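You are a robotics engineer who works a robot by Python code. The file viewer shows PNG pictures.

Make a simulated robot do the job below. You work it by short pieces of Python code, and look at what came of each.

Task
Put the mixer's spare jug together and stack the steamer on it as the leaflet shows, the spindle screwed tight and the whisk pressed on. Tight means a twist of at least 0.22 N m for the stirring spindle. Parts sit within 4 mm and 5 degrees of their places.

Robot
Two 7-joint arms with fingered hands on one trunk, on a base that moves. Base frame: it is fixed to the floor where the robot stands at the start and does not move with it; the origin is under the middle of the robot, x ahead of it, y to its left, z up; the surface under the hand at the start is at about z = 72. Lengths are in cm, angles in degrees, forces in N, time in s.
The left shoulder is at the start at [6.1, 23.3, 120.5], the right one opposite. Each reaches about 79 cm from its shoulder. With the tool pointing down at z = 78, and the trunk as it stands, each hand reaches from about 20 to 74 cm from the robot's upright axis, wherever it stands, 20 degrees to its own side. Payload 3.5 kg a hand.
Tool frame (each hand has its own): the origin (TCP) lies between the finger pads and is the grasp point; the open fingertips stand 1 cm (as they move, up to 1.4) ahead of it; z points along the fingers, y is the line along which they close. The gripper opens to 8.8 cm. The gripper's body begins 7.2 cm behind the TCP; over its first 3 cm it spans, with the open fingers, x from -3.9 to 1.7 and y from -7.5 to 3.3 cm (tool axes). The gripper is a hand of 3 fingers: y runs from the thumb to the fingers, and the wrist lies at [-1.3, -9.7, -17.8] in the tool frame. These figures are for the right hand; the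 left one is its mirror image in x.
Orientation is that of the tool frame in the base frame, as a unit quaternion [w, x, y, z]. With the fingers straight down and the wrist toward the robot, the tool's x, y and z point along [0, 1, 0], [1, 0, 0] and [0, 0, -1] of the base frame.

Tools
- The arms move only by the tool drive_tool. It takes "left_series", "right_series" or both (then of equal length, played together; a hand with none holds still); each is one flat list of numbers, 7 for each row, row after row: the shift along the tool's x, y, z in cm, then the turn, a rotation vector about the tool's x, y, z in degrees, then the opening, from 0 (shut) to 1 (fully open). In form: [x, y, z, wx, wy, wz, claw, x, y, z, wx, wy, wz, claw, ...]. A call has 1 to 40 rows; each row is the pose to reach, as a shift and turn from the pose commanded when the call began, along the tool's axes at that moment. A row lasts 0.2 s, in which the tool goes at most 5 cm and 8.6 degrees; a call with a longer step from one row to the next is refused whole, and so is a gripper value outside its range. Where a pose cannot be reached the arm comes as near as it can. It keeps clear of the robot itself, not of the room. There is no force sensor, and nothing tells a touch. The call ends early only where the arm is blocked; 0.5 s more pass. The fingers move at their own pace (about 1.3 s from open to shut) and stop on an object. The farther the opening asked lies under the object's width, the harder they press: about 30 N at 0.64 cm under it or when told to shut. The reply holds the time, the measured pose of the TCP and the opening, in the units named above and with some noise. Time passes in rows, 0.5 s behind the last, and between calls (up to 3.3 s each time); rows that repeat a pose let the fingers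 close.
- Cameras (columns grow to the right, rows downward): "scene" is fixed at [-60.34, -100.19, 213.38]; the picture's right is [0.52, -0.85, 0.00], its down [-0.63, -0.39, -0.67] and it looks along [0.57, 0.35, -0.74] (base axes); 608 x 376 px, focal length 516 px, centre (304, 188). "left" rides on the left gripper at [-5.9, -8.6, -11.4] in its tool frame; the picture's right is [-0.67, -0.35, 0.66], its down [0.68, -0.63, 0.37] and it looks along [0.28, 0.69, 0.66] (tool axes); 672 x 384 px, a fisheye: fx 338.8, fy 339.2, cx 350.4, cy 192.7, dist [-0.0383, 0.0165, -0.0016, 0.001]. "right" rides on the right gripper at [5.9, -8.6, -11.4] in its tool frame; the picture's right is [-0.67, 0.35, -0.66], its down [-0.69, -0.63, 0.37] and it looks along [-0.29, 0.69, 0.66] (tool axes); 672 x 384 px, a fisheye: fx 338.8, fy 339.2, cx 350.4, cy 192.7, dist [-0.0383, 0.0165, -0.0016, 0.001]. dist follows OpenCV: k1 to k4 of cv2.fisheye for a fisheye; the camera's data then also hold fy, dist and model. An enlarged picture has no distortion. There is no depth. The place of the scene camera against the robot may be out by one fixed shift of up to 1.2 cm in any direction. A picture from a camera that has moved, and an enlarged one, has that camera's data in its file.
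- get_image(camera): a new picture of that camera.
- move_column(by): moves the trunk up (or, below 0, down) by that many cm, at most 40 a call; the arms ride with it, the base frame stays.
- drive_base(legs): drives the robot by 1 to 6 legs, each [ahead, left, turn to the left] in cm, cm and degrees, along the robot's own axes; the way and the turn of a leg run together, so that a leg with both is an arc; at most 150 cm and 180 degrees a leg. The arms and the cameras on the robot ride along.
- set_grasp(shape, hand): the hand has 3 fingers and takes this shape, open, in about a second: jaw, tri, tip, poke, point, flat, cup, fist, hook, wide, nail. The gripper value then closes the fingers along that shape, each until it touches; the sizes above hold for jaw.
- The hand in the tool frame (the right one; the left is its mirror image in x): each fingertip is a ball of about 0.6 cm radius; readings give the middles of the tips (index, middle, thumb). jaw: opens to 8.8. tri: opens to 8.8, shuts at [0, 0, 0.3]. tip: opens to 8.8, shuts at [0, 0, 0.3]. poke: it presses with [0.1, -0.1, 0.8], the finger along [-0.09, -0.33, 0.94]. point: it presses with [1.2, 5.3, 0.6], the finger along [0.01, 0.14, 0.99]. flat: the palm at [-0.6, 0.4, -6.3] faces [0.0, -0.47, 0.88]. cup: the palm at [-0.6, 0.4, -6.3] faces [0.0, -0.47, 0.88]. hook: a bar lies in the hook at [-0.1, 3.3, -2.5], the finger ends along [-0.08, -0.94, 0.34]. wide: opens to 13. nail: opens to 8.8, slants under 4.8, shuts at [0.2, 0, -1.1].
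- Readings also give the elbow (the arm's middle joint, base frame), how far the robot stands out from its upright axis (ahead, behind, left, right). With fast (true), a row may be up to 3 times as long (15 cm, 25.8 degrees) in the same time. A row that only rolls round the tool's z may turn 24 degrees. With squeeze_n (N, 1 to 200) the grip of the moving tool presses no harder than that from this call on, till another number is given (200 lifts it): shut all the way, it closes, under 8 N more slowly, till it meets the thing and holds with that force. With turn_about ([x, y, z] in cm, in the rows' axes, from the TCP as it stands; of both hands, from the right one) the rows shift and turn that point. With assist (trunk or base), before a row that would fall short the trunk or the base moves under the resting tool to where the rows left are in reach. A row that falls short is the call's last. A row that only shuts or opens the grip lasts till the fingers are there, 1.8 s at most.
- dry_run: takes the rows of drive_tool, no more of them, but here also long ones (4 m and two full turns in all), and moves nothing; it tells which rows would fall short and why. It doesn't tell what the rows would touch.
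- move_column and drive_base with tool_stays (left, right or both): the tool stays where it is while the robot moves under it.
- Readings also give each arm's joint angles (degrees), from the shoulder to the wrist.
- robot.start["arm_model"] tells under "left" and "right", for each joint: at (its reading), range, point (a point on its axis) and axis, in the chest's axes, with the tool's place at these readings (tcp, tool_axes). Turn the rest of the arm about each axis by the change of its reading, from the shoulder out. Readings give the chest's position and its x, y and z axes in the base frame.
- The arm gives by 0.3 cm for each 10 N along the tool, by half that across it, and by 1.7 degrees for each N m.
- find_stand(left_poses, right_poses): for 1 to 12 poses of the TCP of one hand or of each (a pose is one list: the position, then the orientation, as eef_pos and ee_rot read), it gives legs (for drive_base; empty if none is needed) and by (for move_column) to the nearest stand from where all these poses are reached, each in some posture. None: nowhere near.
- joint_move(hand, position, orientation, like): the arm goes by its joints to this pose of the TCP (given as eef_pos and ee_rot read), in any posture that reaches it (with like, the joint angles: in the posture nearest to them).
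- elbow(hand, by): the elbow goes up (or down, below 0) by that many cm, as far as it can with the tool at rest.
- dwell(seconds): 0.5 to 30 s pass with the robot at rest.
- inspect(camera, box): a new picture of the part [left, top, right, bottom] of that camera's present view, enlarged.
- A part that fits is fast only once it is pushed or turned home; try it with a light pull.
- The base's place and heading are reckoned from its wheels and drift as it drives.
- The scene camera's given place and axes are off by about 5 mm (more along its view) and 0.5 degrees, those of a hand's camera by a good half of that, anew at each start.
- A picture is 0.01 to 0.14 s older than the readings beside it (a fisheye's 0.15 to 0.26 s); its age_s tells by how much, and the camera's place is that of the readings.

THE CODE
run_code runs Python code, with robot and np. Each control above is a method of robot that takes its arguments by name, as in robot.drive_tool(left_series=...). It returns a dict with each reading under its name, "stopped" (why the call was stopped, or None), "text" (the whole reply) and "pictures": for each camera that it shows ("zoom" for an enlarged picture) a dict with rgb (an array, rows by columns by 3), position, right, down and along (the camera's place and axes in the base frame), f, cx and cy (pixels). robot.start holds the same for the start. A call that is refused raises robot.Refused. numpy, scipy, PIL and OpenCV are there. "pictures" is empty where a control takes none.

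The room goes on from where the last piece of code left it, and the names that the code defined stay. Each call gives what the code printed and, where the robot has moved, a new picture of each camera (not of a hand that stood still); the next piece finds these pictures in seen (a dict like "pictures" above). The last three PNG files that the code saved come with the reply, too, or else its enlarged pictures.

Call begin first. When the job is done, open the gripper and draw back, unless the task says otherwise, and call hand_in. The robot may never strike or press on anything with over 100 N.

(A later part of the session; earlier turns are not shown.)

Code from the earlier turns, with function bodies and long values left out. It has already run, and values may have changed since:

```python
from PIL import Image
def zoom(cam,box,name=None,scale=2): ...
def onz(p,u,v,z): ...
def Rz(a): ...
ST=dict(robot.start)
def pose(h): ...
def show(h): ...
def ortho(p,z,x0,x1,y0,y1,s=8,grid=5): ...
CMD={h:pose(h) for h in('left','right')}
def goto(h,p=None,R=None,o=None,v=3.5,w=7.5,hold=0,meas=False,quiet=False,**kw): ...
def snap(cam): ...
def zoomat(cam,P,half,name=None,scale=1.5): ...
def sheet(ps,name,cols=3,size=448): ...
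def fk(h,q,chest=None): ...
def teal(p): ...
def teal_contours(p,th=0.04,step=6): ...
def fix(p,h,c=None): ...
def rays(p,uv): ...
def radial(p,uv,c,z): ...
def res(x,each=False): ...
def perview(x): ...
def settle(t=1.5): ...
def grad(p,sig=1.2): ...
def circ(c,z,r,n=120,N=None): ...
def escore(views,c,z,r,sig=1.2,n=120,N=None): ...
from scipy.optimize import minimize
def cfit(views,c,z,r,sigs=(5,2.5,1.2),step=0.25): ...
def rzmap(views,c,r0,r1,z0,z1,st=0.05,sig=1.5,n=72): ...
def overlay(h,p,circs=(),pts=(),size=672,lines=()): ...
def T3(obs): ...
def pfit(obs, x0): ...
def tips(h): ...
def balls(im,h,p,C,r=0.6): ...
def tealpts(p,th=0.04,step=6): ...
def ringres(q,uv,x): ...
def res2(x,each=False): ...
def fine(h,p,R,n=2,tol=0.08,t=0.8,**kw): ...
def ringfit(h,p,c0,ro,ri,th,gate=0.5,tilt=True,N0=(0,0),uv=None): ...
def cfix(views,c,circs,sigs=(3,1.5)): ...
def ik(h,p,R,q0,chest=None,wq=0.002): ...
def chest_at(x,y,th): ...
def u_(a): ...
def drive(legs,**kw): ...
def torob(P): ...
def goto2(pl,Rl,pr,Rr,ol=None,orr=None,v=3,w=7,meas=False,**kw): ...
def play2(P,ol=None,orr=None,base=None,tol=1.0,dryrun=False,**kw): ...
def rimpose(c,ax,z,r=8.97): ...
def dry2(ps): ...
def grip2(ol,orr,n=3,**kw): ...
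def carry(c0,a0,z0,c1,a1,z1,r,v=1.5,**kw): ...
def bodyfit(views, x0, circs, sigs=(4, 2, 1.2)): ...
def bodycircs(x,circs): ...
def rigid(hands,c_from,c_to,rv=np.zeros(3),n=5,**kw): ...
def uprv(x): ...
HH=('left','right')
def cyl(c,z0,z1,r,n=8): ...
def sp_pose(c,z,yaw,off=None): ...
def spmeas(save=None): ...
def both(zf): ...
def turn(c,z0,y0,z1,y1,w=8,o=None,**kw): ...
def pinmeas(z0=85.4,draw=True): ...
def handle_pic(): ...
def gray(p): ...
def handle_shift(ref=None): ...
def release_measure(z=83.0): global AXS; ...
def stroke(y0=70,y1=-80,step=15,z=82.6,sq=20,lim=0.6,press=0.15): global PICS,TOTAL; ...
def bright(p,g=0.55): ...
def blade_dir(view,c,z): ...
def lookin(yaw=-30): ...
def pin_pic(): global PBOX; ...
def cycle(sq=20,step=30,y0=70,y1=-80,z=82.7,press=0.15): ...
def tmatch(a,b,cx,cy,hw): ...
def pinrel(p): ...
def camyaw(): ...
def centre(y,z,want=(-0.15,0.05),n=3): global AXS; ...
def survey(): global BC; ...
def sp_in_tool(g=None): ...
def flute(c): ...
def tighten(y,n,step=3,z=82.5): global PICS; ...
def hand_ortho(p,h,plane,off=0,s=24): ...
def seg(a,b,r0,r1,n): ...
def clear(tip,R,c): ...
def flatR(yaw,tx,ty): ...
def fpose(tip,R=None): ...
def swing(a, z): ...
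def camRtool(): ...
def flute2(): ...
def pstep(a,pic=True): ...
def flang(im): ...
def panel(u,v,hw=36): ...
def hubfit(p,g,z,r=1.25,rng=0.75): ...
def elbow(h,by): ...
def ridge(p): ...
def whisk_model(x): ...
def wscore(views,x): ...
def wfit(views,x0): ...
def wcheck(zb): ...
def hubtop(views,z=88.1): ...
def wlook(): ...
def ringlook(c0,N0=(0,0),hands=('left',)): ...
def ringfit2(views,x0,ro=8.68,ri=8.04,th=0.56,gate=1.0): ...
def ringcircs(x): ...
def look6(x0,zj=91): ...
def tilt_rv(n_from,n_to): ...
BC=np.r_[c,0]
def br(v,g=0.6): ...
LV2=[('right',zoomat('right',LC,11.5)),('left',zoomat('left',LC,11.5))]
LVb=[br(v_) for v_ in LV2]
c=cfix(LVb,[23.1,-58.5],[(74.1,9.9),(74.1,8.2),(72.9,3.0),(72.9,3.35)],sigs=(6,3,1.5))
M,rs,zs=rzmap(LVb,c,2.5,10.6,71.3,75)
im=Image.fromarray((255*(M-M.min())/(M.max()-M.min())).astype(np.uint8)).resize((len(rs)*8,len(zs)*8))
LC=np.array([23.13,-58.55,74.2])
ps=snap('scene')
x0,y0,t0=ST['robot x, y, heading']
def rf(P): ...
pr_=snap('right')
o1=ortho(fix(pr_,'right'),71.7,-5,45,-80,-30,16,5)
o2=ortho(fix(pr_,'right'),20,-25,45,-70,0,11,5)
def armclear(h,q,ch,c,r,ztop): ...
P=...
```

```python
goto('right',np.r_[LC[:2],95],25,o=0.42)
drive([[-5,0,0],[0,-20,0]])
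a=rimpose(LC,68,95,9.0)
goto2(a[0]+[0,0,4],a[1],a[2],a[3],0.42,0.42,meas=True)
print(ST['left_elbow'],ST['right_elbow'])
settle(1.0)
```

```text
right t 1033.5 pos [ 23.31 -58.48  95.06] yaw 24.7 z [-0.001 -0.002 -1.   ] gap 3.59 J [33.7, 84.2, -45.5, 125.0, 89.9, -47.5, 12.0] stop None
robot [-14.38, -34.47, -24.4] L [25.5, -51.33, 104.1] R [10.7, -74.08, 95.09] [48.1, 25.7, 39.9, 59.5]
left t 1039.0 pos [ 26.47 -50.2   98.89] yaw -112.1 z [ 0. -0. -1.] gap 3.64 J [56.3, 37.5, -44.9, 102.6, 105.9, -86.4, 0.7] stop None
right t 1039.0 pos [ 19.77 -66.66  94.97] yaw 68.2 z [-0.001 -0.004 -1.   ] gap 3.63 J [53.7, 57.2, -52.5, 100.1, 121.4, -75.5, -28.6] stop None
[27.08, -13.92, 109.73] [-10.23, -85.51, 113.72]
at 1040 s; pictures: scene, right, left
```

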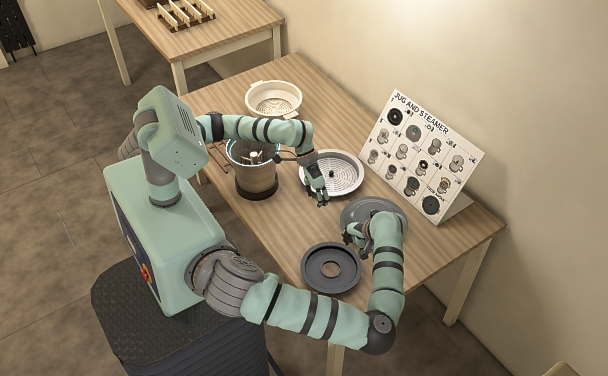

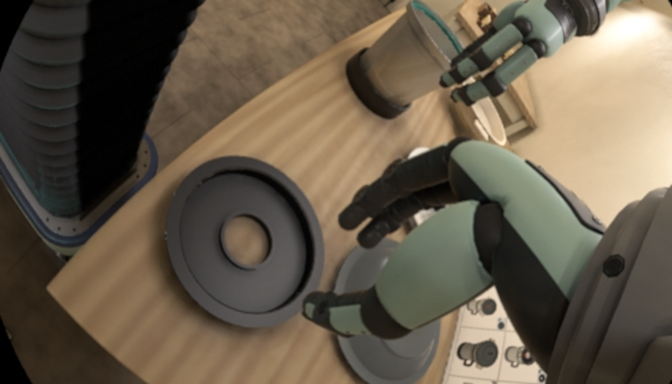

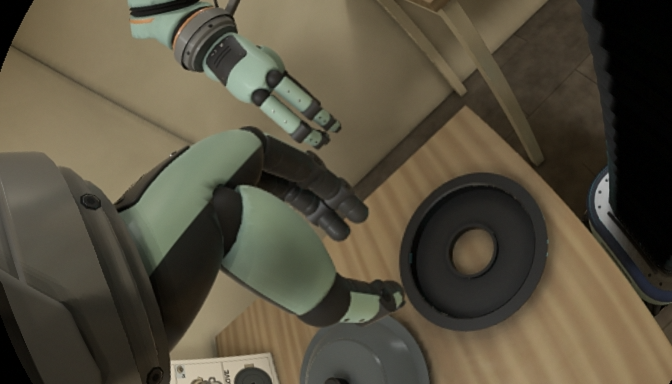

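```python
LB=[(0,9.88),(-0.03,8.2),(-1.15,3.0),(-1.15,3.35)]
def lidlook(x0,half=11.5,sigs=(8,4,2,1.2),tilt=False,name='a.png'):
    V=[br((h,zoomat(h,x0[:3],half))) for h in HH]
    if tilt: x,s=bodyfit(V,x0,LB,sigs=sigs)
    else:
        c=cfix(V,x0[:2],[(x0[2]+dz,r) for dz,r in LB],sigs=sigs); x=np.r_[c,x0[2],0,0]
    print('lid',x,[cfix([v_],x[:2],[(x[2]+dz,r) for dz,r in LB],sigs=(3,1.5)) for v_ in V])
    sheet([overlay(*v_,bodycircs(x,LB),size=750) for v_ in V],name,2,750)
    return x,V
a=rimpose(LC,68,83,9.0)
goto2(*a); settle(1.5); print(ST['left_elbow'], armclear('left',np.array(ST['left_joint angles']),None,BC,9.2,91.3))
x,V=lidlook(np.r_[LC,0,0],sigs=(16,8,4,2,1.2))
print(bodyfit(V,x,LB))
```

```text
left t 1042.1 pos [ 26.57 -50.16  83.07] yaw -112.0 z [ 0. -0. -1.] gap 3.64 J [41.8, 28.1, -47.8, 87.3, 90.8, -74.1, -21.1] stop None
right t 1042.1 pos [ 19.85 -66.77  83.07] yaw 68.2 z [-0.001 -0.004 -1.   ] gap 3.63 J [44.0, 47.3, -54.3, 87.2, 112.1, -68.9, -42.6] stop None
[21.89, -14.13, 102.0] (13.115040058743213, array([ 22.108, -14.164, 101.884]))
lid [ 23.5   -58.091  74.2     0.      0.   ] [array([ 23.544, -58.387]), array([ 23.503, -58.098])]
(array([ 23.486, -58.063,  74.16 ,  -0.002,   0.016]), 1.137229543567439)
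at 1044 s; pictures: scene, right, left, a.png
```

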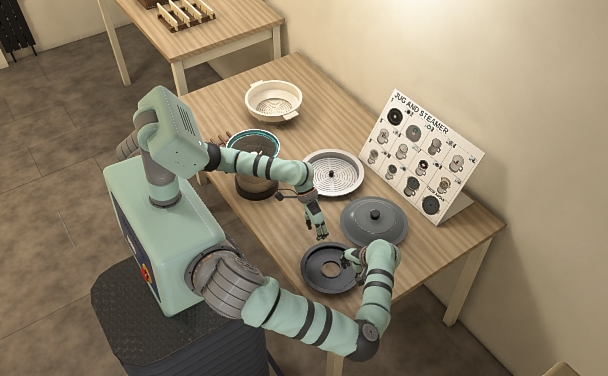

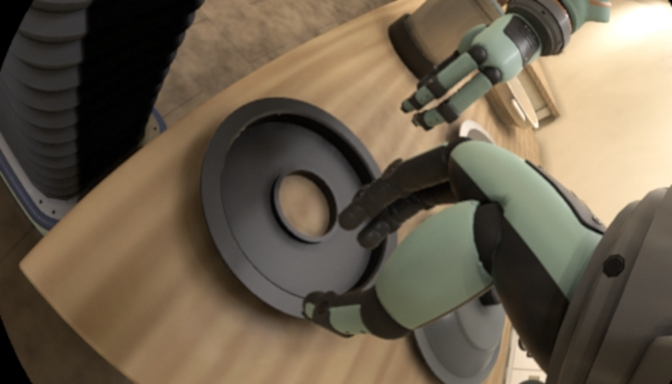

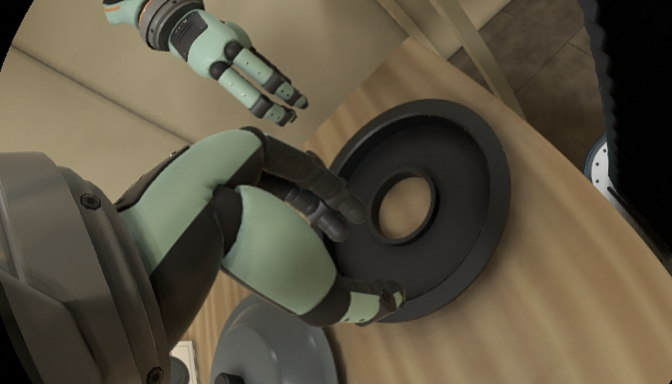

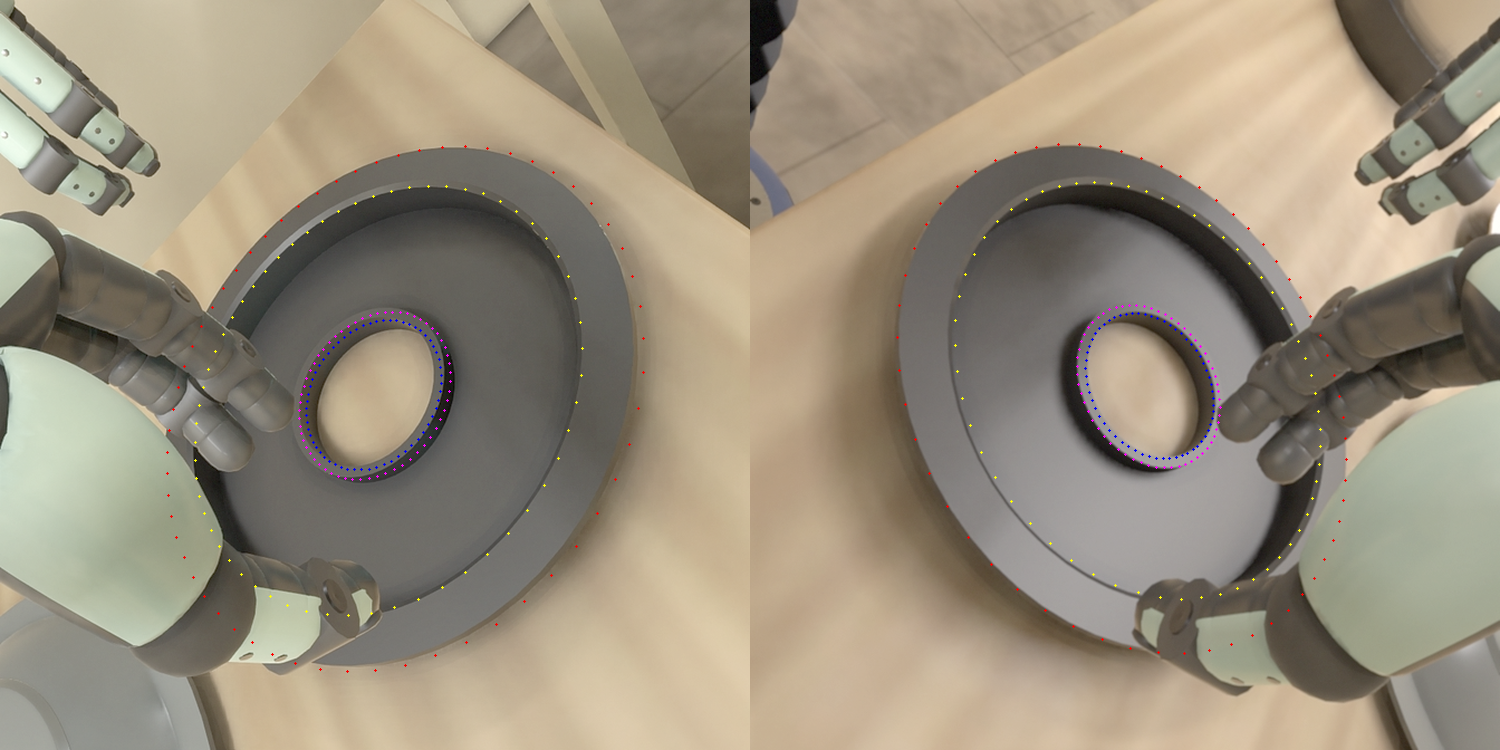

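```python
LC=np.array([23.52,-58.23,74.15])
a=rimpose(LC,68,76.2,8.95)
goto2(*a,v=2); settle(1.5); print(ST['left_elbow'], armclear('left',np.array(ST['left_joint angles']),None,BC,9.2,91.3))
x,V=lidlook(np.r_[LC,0,0],sigs=(6,3,1.5))
def zfit(views,x0,B,sigs=(4,2,1.2)):
    x=np.array(x0[:3],float)
    for sg in sigs:
        o=minimize(lambda x:-sum(escore(views,x[:2],x[2]+dz,r,sg) for dz,r in B),x,method='Nelder-Mead',options=dict(initial_simplex=np.vstack([x,x+np.eye(3)*0.12]),xatol=0.003,fatol=1e-5)); x=o.x
    return x
for v_ in V:
    cc=zfit([v_],x,LB); T=tips(v_[0]); print(v_[0],cc,np.hypot(*(T[:,:2]-cc[:2]).T),T[:,2])
```

```text
left t 1045.8 pos [ 26.95 -49.78  76.18] yaw -112.0 z [ 0. -0. -1.] gap 3.64 J [38.2, 23.2, -48.2, 75.1, 88.4, -67.4, -34.4] stop None
right t 1045.8 pos [ 20.19 -66.61  76.27] yaw 68.2 z [-0.001 -0.004 -1.   ] gap 3.63 J [40.6, 39.4, -54.5, 74.6, 109.5, -65.9, -53.1] stop None
[19.68, -15.33, 99.8] (11.394939525795186, array([ 19.89 , -15.41 ,  99.718]))
lid [ 23.385 -58.16   74.15    0.      0.   ] [array([ 23.455, -58.205]), array([ 23.433, -58.039])]
left [ 23.402 -58.235  74.108] [ 6.789  6.9   11.689] [75.87 75.85 75.95]
right [ 23.448 -58.004  74.144] [ 6.824  6.906 11.713] [75.95  76.001 76.1  ]
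at 1047 s; pictures: scene, right, left, a.png
```

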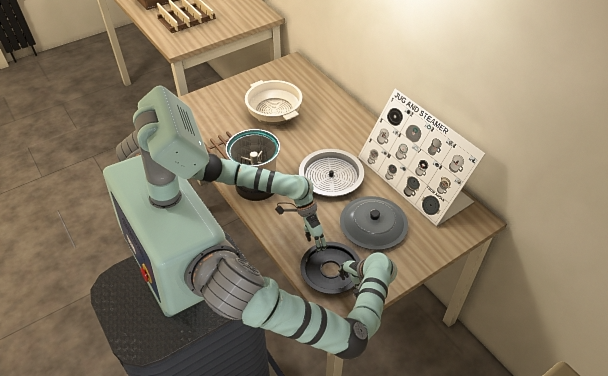

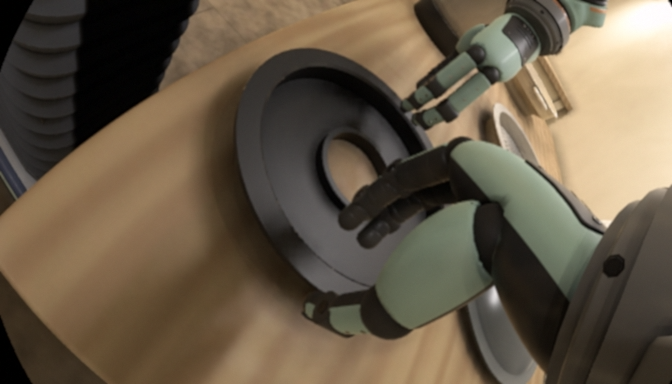

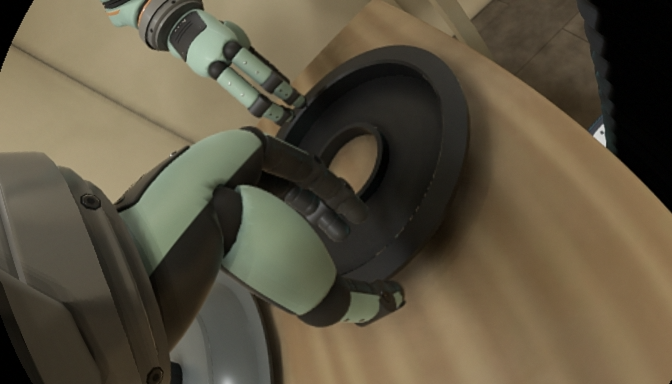

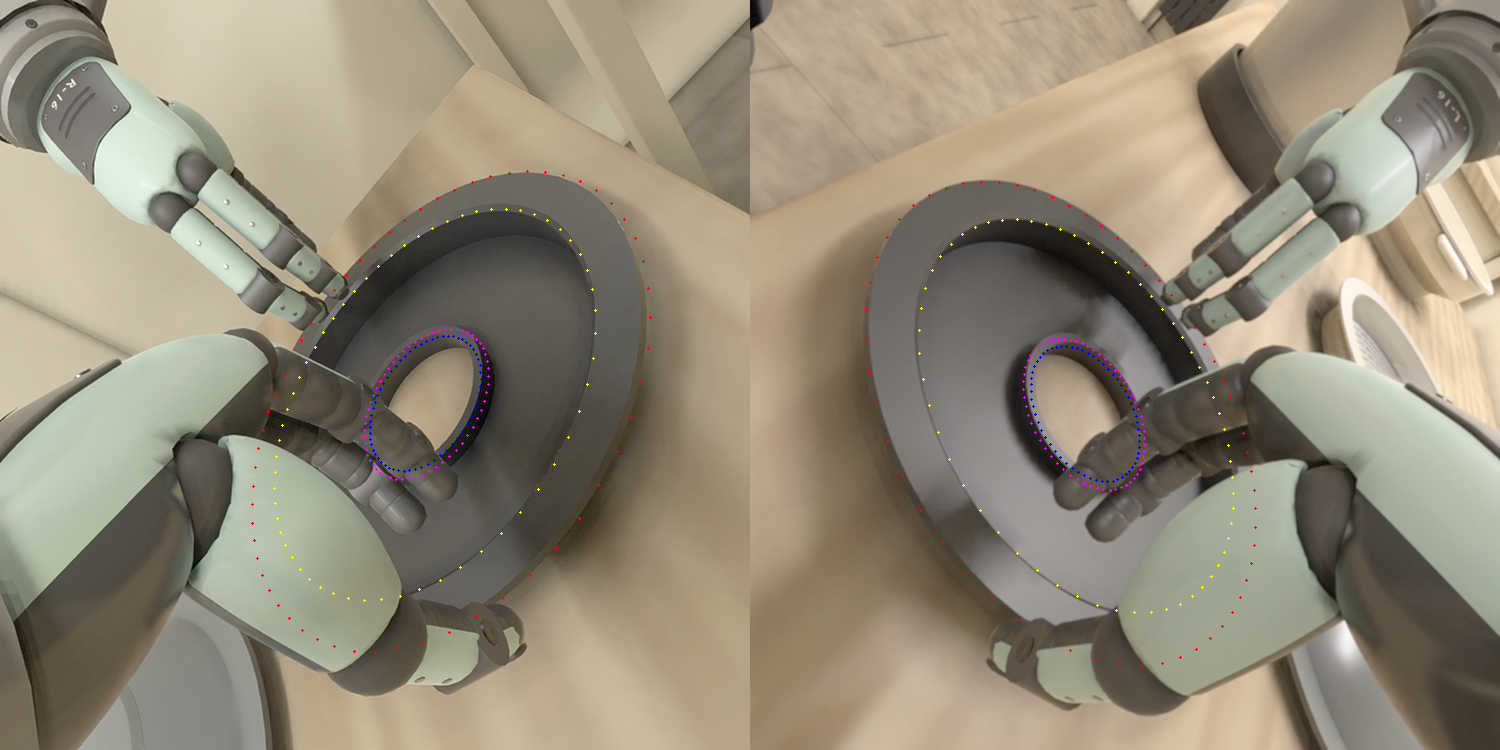

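```python
LC=np.array([23.43,-58.12,74.13])
RL=8.7
a=rimpose(LC,68,75.6,RL); goto2(*a,v=1)
a=rimpose(LC,68,73.8,RL); goto2(*a,v=1); settle(1.0)
for h in HH:
    T=tips(h); print(h,np.hypot(*(T[:,:2]-LC[:2]).T),T[:,2])
grip2(0.05,0.05,5,squeeze_n=15); settle(1.0)
for h in HH:
    show(h); T=tips(h); print(h,np.hypot(*(T[:,:2]-LC[:2]).T),T[:,2])
x,V=lidlook(np.r_[LC,0,0],sigs=(4,2,1.2),tilt=True)
```

```text
left t 1048.0 pos [ 26.65 -49.91  75.54] yaw -112.0 z [-0.002  0.    -1.   ] gap 3.64 J [38.0, 22.6, -48.3, 74.0, 88.0, -66.8, -35.3] stop None
right t 1048.0 pos [ 20.16 -66.14  75.6 ] yaw 68.2 z [-0.001 -0.004 -1.   ] gap 3.63 J [40.4, 38.4, -54.6, 73.6, 108.9, -65.4, -53.7] stop None
left t 1049.6 pos [ 26.78 -50.    73.93] yaw -112.0 z [ 0. -0. -1.] gap 3.64 J [37.6, 20.8, -48.3, 69.9, 87.8, -65.0, -39.1] stop None
right t 1049.6 pos [ 20.2  -66.2   73.76] yaw 68.2 z [-0.001 -0.004 -1.   ] gap 3.63 J [39.6, 36.2, -54.4, 69.6, 108.7, -64.6, -57.1] stop None
left [ 6.434  6.538 11.33 ] [73.57 73.55 73.65]
right [ 6.339  6.388 11.213] [73.45  73.501 73.6  ]
left t 1052.6 pos [ 26.73 -50.02  73.74] yaw -111.9 z [-0.001 -0.006 -1.   ] gap 1.1 J [37.5, 20.8, -48.2, 69.8, 87.9, -64.9, -39.6] stop None
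right t 1052.6 pos [ 20.2  -66.21  73.74] yaw 68.1 z [-0.001 -0.004 -1.   ] gap 1.41 J [39.5, 36.2, -54.3, 69.5, 108.8, -64.6, -57.3] stop None
left t 1053.6 pos [ 26.73 -50.02  73.74] yaw -111.9 z [-0.001 -0.006 -1.   ] gap 1.1 J [37.5, 20.8, -48.2, 69.8, 87.9, -64.9, -39.6] stop None
left [ 7.916  7.917 10.135] [73.564 73.446 73.492]
right t 1053.6 pos [ 20.2  -66.21  73.74] yaw 68.1 z [-0.001 -0.004 -1.   ] gap 1.41 J [39.5, 36.2, -54.3, 69.5, 108.8, -64.6, -57.3] stop None
right [7.826 7.638 9.912] [73.496 73.506 73.585]
lid [ 23.49  -58.036  74.421  -0.001   0.011] [array([ 23.429, -58.049]), array([ 23.518, -58.049])]
at 1054 s; pictures: scene, right, left, a.png
```

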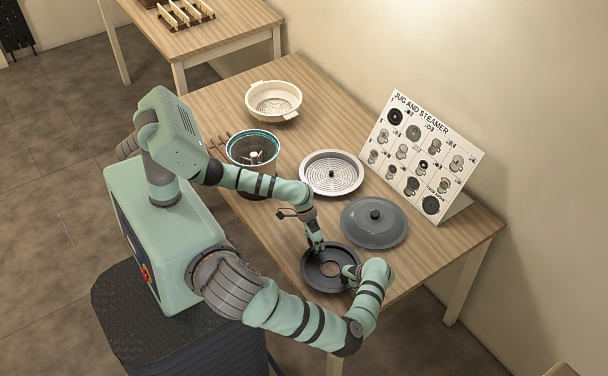

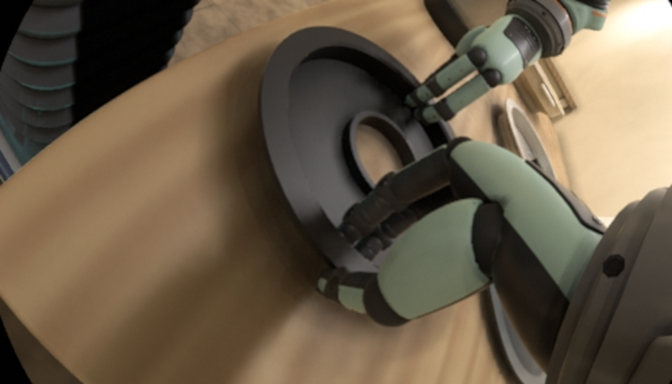

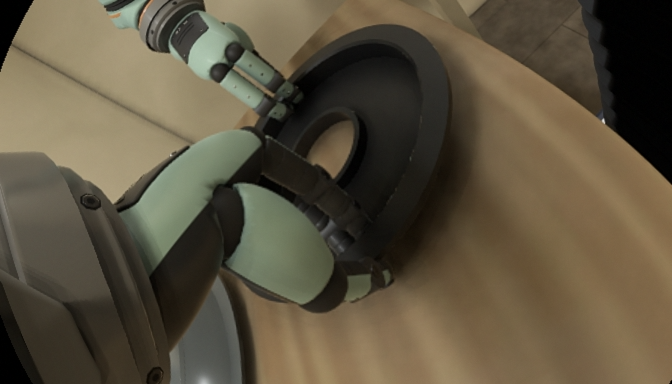

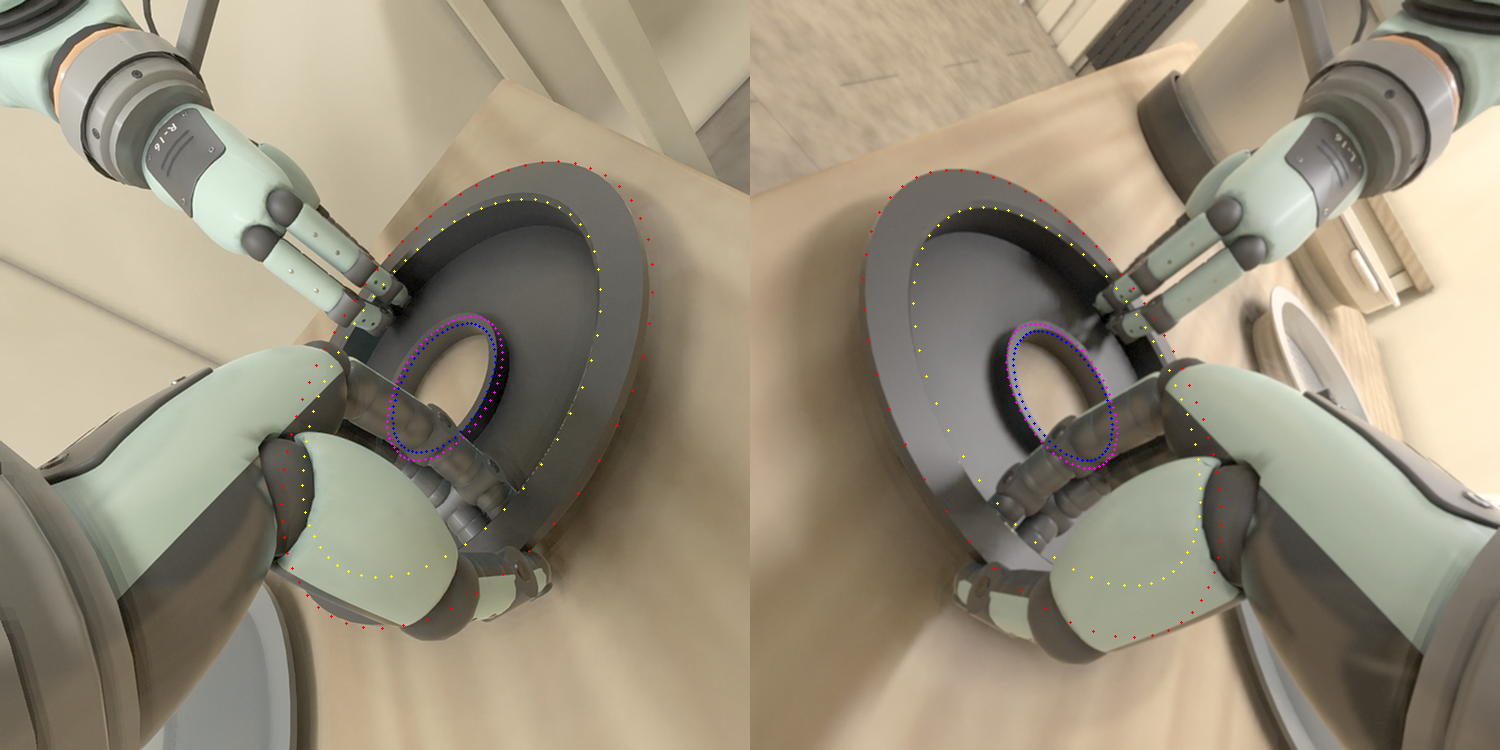

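```python
carry(LC,68,73.8,LC,68,76.8,RL,v=1.0); settle(0.8)
x,V=lidlook(np.r_[x[:2],x[2]+3,x[3:]],sigs=(6,3,1.5),tilt=True)
if abs(x[2]-77.4)<0.5 and np.abs(x[3:]).max()<0.06:
    carry(LC,68,76.8,LC,68,96.5,RL,v=2.0); settle(1.0)
    x,V=lidlook(np.r_[x[:2],x[2]+19.7,x[3:]],sigs=(6,3,1.5),tilt=True)
```

```text
left t 1055.3 pos [ 26.8  -50.    76.74] yaw -111.9 z [-0.001 -0.006 -1.   ] gap 1.1 J [38.5, 23.5, -48.3, 76.1, 88.5, -67.8, -33.3] stop None
right t 1055.3 pos [ 20.24 -66.13  76.72] yaw 68.1 z [-0.001 -0.004 -1.   ] gap 1.35 J [40.7, 39.6, -54.3, 75.9, 109.1, -66.0, -51.8] stop None
lid [ 23.538 -58.225  77.483  -0.006  -0.007] [array([ 23.628, -57.964]), array([ 23.54 , -58.252])]
left t 1059.5 pos [ 26.81 -49.95  96.41] yaw -111.9 z [-0.001 -0.006 -1.   ] gap 1.05 J [53.0, 36.3, -44.6, 101.4, 103.2, -85.4, -2.3] stop None
right t 1059.5 pos [ 20.23 -66.17  96.29] yaw 68.1 z [ 0.001 -0.004 -1.   ] gap 1.34 J [54.9, 56.7, -51.3, 100.7, 122.0, -77.3, -26.0] stop None
lid [ 23.38  -58.127  97.111  -0.024   0.009] [array([ 23.558, -57.989]), array([ 23.368, -58.328])]
at 1061 s; pictures: scene, right, left, a.png
```

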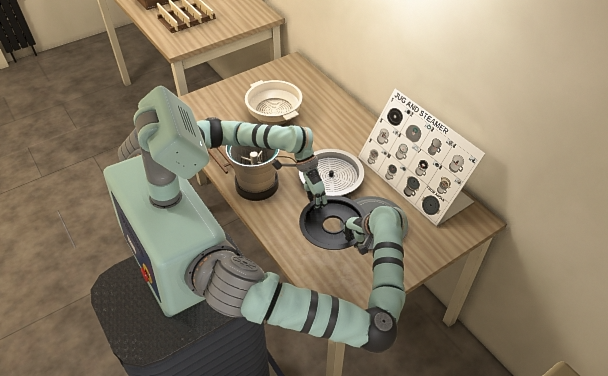

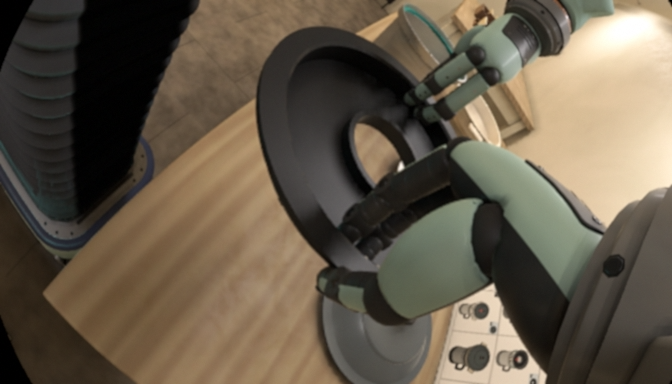

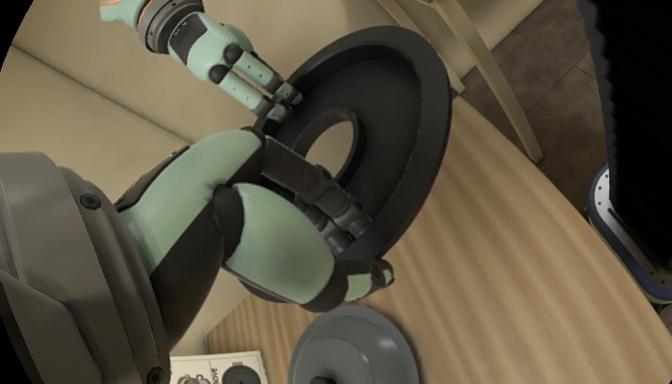

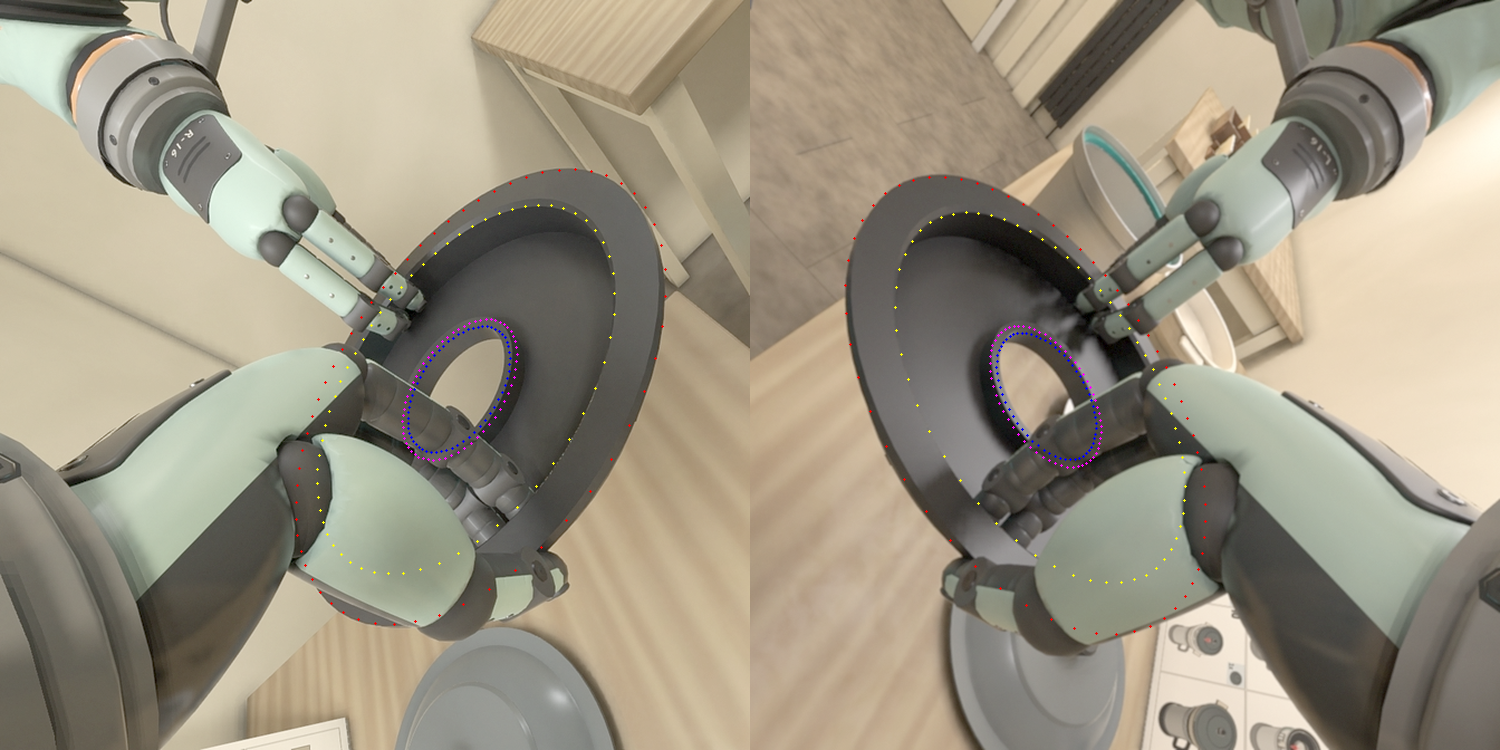

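```python
carry(LC,68,96.5,LC,68,104,RL,v=2.0)
def inhand(x):
    return {h:pose(h)[1].T@(x[:3]-pose(h)[0]) for h in HH}
mid=lambda:(pose('left')[0]+pose('right')[0])/2
LOFF=x[:3]+[0,0,7.5]-mid(); print(LOFF)
drive([[0,42,0]]); settle(1.0)
print(mid())
def juglook(z=91.2,sigs=(14,8,4,2),name='a.png',extra=()):
    V=[(h,zoomat(h,np.r_[BC[:2],z],12)) for h in HH]
    JC2=[(z,9.17),(z,8.92),(z-0.85,8.04)]
    c=cfix(V,BC,JC2,sigs=sigs); print('jug',c,[cfix([v_],c,JC2,sigs=(4,2)) for v_ in V])
    sheet([overlay(*v_,[(*c,z_,r) for z_,r in JC2]+list(extra),size=750) for v_ in V],name,2,750)
    return c,V
c,V=juglook()
```

```text
left t 1062.3 pos [ 26.91 -50.06 103.97] yaw -111.9 z [-0.001 -0.006 -1.   ] gap 1.06 J [62.2, 40.1, -43.5, 103.7, 112.6, -89.4, 5.0] stop None
right t 1062.3 pos [ 20.3  -66.17 103.94] yaw 68.1 z [ 0.001 -0.004 -1.   ] gap 1.3 J [62.9, 60.8, -49.8, 103.6, 130.5, -82.5, -19.1] stop None
[-0.225 -0.012  0.656]
robot [2.46, 1.76, -24.3] L [43.51, -13.45, 103.89] R [36.96, -29.56, 103.92] [51.6, 25.6, 44.0, 51.4]
[ 39.99  -22.01  103.975]
jug [ 41.361 -17.062] [array([ 41.389, -17.067]), array([ 41.312, -16.956])]
at 1066 s; pictures: scene, right, left, a.png
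```

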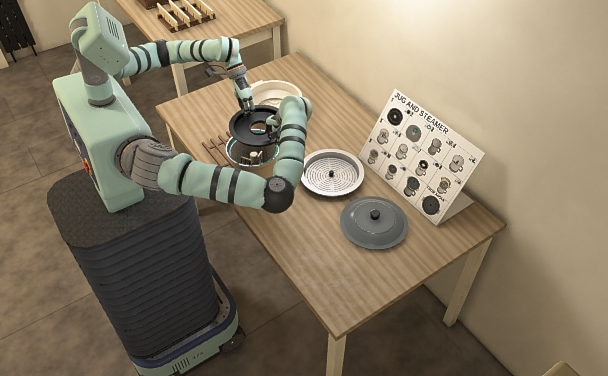

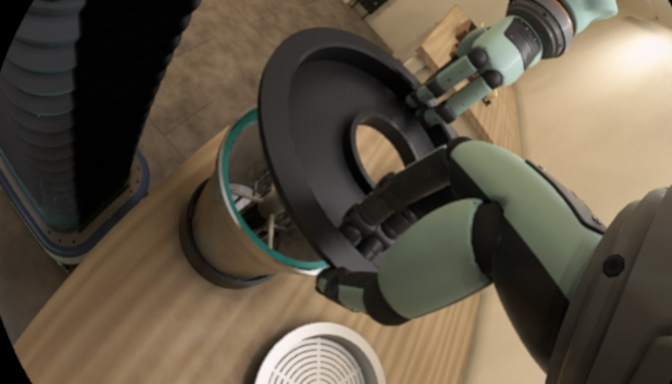

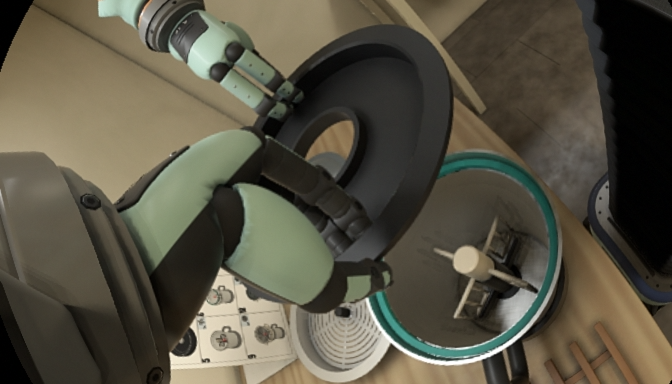

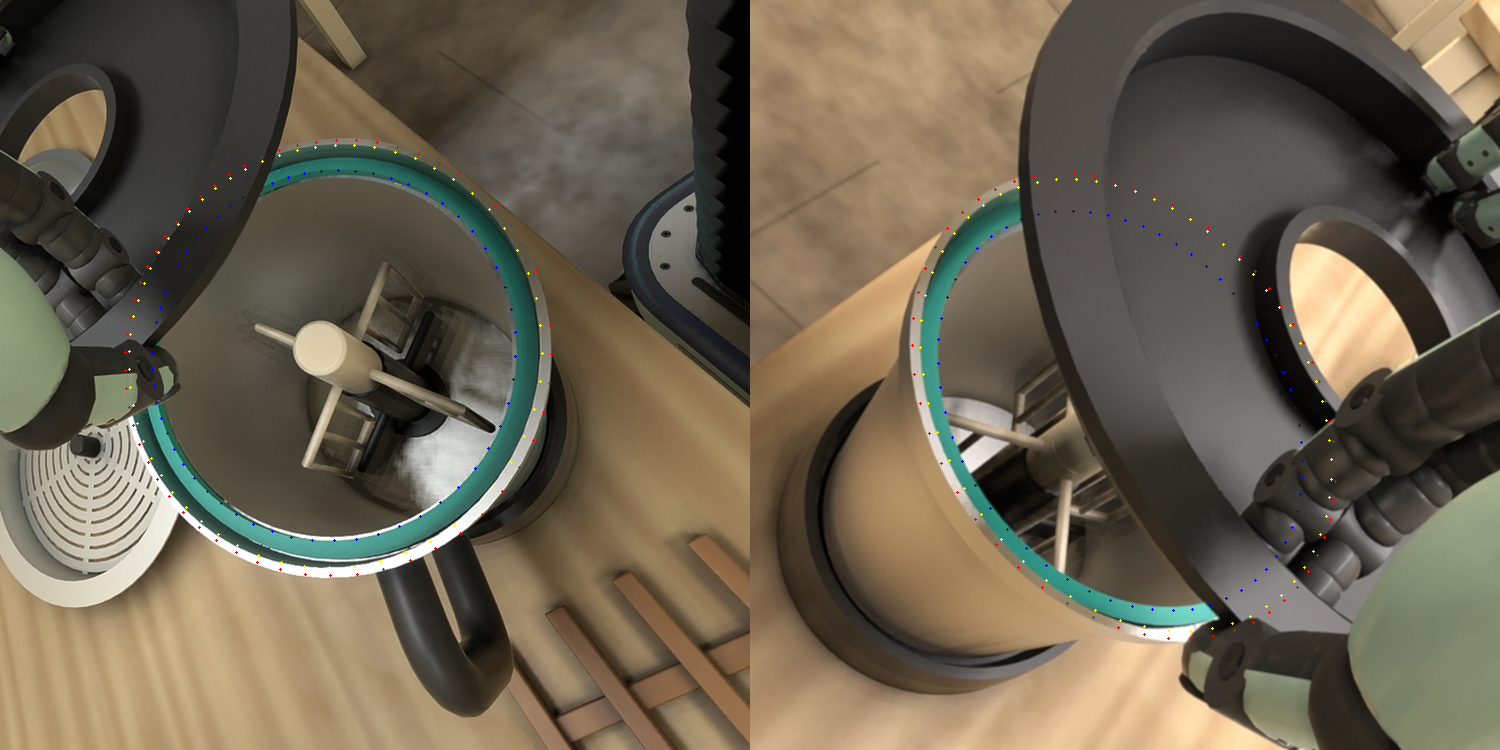

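```python
BC=np.r_[c,0]
cur=mid()+[-0.1,0,0.66]
tg=np.r_[BC[:2],95.2]
rigid(HH,cur,np.r_[BC[:2],102],n=6); rigid(HH,np.r_[BC[:2],102],tg,n=7); settle(1.2)
LB=[(0,9.8),(-0.03,8.2),(-1.15,3.0),(-1.15,3.35)]
x,V=lidlook(np.r_[tg,-0.01,0],sigs=(5,3,1.5),tilt=True,name='b.png')
c,V=juglook(sigs=(4,2),extra=bodycircs(x,LB[:1])); print(mid())
```

```text
left t 1068.0 pos [ 44.58  -8.73 101.3 ] yaw -111.8 z [-0.003 -0.004 -1.   ] gap 1.04 J [54.5, 47.0, -40.9, 107.9, 113.8, -88.2, -1.2] stop None
right t 1068.0 pos [ 38.34 -24.83 101.31] yaw 68.2 z [ 0.002 -0.002 -1.   ] gap 1.29 J [63.6, 53.4, -53.3, 104.1, 121.6, -78.2, -14.1] stop None
left t 1069.9 pos [44.8  -8.82 94.43] yaw -111.8 z [-0.003 -0.004 -1.   ] gap 1.0 J [46.5, 42.8, -41.6, 104.3, 105.6, -84.7, -8.8] stop None
right t 1069.9 pos [ 38.36 -25.05  94.53] yaw 68.2 z [ 0.002 -0.    -1.   ] gap 1.29 J [56.4, 49.6, -55.0, 100.7, 114.1, -73.7, -20.5] stop None
lid [ 41.492 -16.908  95.193  -0.002   0.025] [array([ 41.48 , -16.958]), array([ 41.458, -17.099])]
jug [ 41.325 -17.291] [array([ 41.373, -17.289]), array([ 41.293, -17.246])]
[ 41.585 -16.925  94.51 ]
at 1071 s; pictures: scene, right, left, b.png, a.png
```

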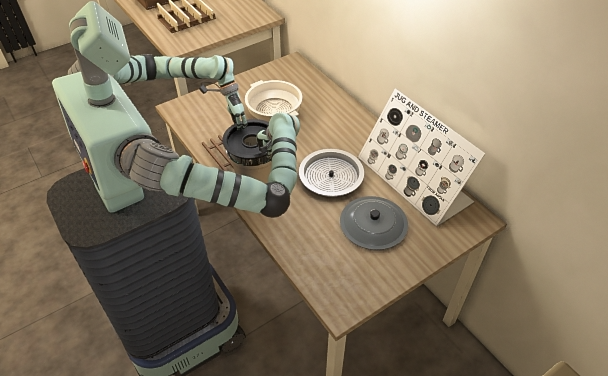

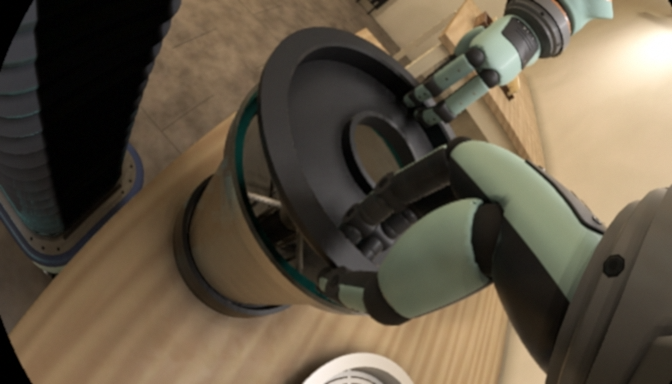

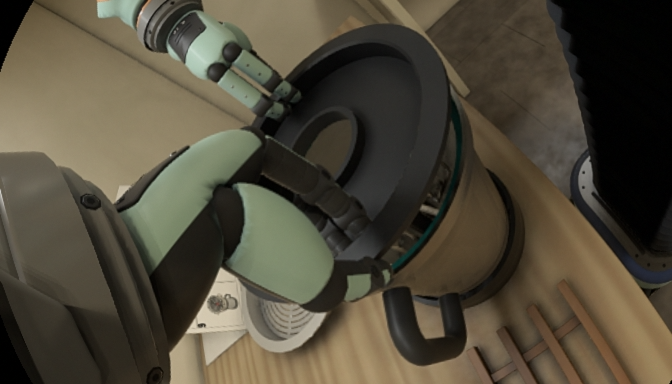

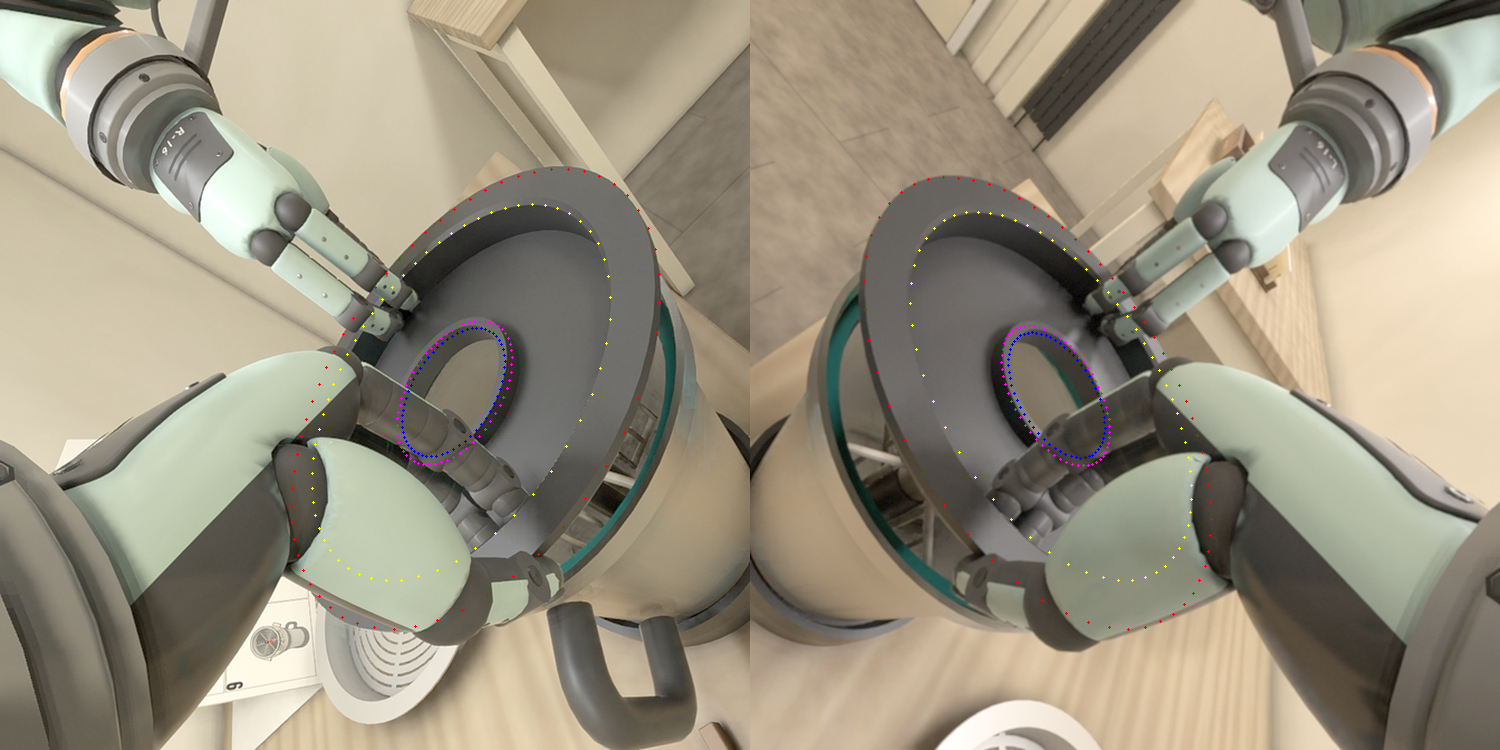

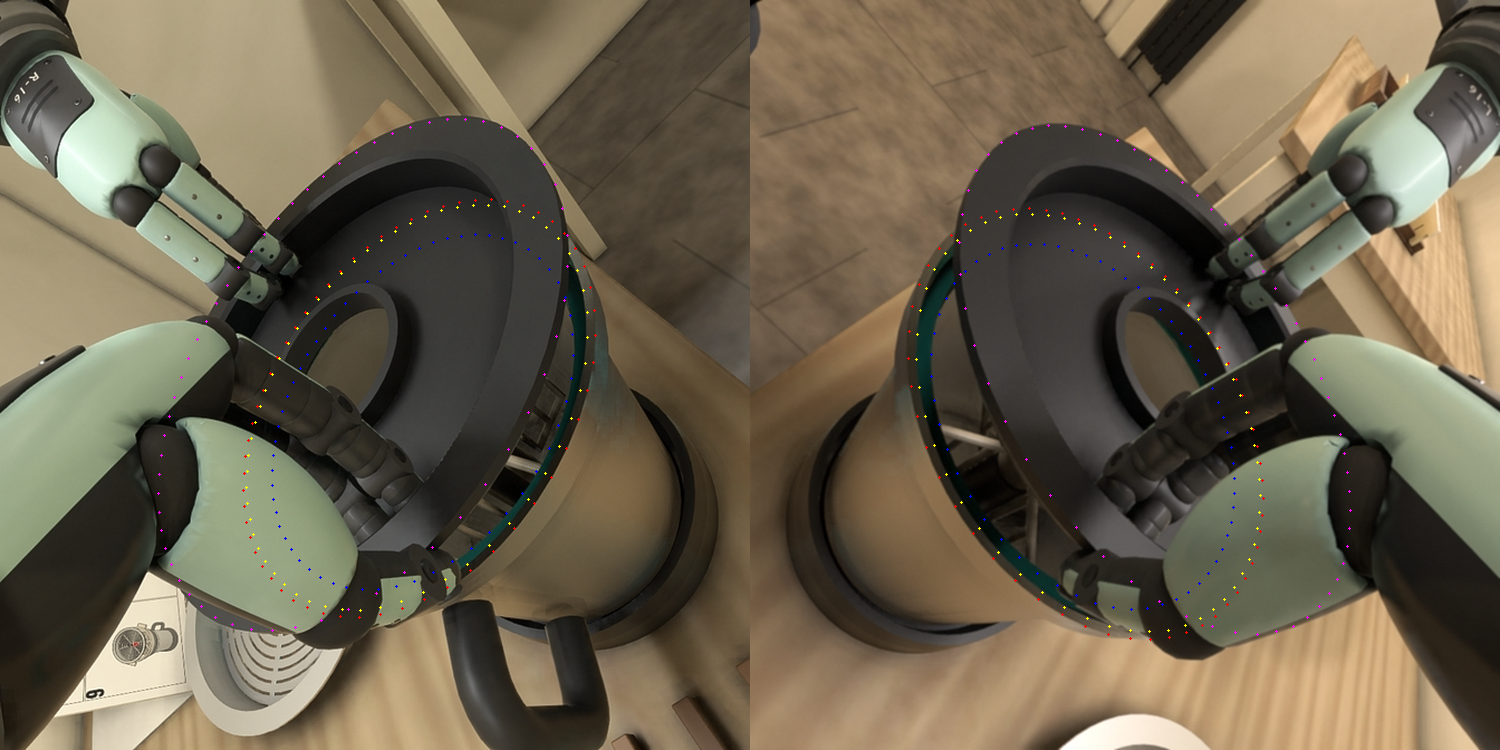

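```python
BC=np.r_[41.34,-17.22,0]
cmid=lambda:(CMD['left'][0]+CMD['right'][0])/2
def step2(d,n=2,**kw):
    d=np.asarray(d,float)
    P={h:[(CMD[h][0]+d*t,CMD[h][1]) for t in np.arange(1,n+1)/n] for h in HH}
    import io,contextlib
    with contextlib.redirect_stdout(io.StringIO()) as f:
        try: play2(P,**kw)
        except Exception as e: err=e
        else: err=None
    if err or 'TEXT' in f.getvalue(): print(f.getvalue())
    if err: raise err
    e=[pose(h)[0]-CMD[h][0] for h in HH]
    print('cmd',cmid().round(2),'mid',mid().round(2),'eL',e[0].round(2),'eR',e[1].round(2),'gaps',ST['left_finger_gap'],ST['right_finger_gap'])
    return e
step2([-0.17,-0.25,-0.6],3)
for i in range(7):
    e=step2([0,0,-0.35])
    if e[0][2]+e[1][2]>0.4: break
settle(0.8)
x,V=lidlook(np.r_[mid()+[-0.1,0,0.66],0,0],sigs=(5,3,1.5),tilt=True)
```

```text
cmd [ 41.54 -16.81  93.87] mid [ 41.43 -17.07  93.94] eL [-0.09 -0.17  0.1 ] eR [-0.12 -0.36  0.02] gaps 1.06 1.29
cmd [ 41.54 -16.81  93.52] mid [ 41.42 -17.09  93.6 ] eL [-0.17 -0.32  0.12] eR [-0.06 -0.25  0.04] gaps 1.06 1.29
cmd [ 41.54 -16.81  93.17] mid [ 41.44 -17.01  93.31] eL [-0.05 -0.12  0.15] eR [-0.15 -0.29  0.12] gaps 1.06 1.29
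cmd [ 41.54 -16.81  92.82] mid [ 41.34 -17.12  92.97] eL [-0.24 -0.2   0.12] eR [-0.16 -0.43  0.17] gaps 1.06 1.29
cmd [ 41.54 -16.81  92.47] mid [ 41.34 -17.08  92.56] eL [-0.12 -0.22  0.16] eR [-0.26 -0.32  0.01] gaps 1.08 1.29
cmd [ 41.54 -16.81  92.12] mid [ 41.38 -17.12  92.1 ] eL [-0.2  -0.3   0.02] eR [-0.11 -0.34 -0.06] gaps 1.08 1.29
cmd [ 41.54 -16.81  91.77] mid [ 41.47 -17.01  91.82] eL [-0.1  -0.17  0.16] eR [-0.03 -0.24 -0.08] gaps 1.08 1.29
cmd [ 41.54 -16.81  91.42] mid [ 41.38 -17.1   91.72] eL [-0.2  -0.25  0.29] eR [-0.12 -0.34  0.3 ] gaps 1.09 1.31
lid [ 41.411 -16.993  92.528  -0.008  -0.006] [array([ 41.525, -16.783]), array([ 41.338, -16.997])]
at 1078 s; pictures: scene, right, left, a.png
```

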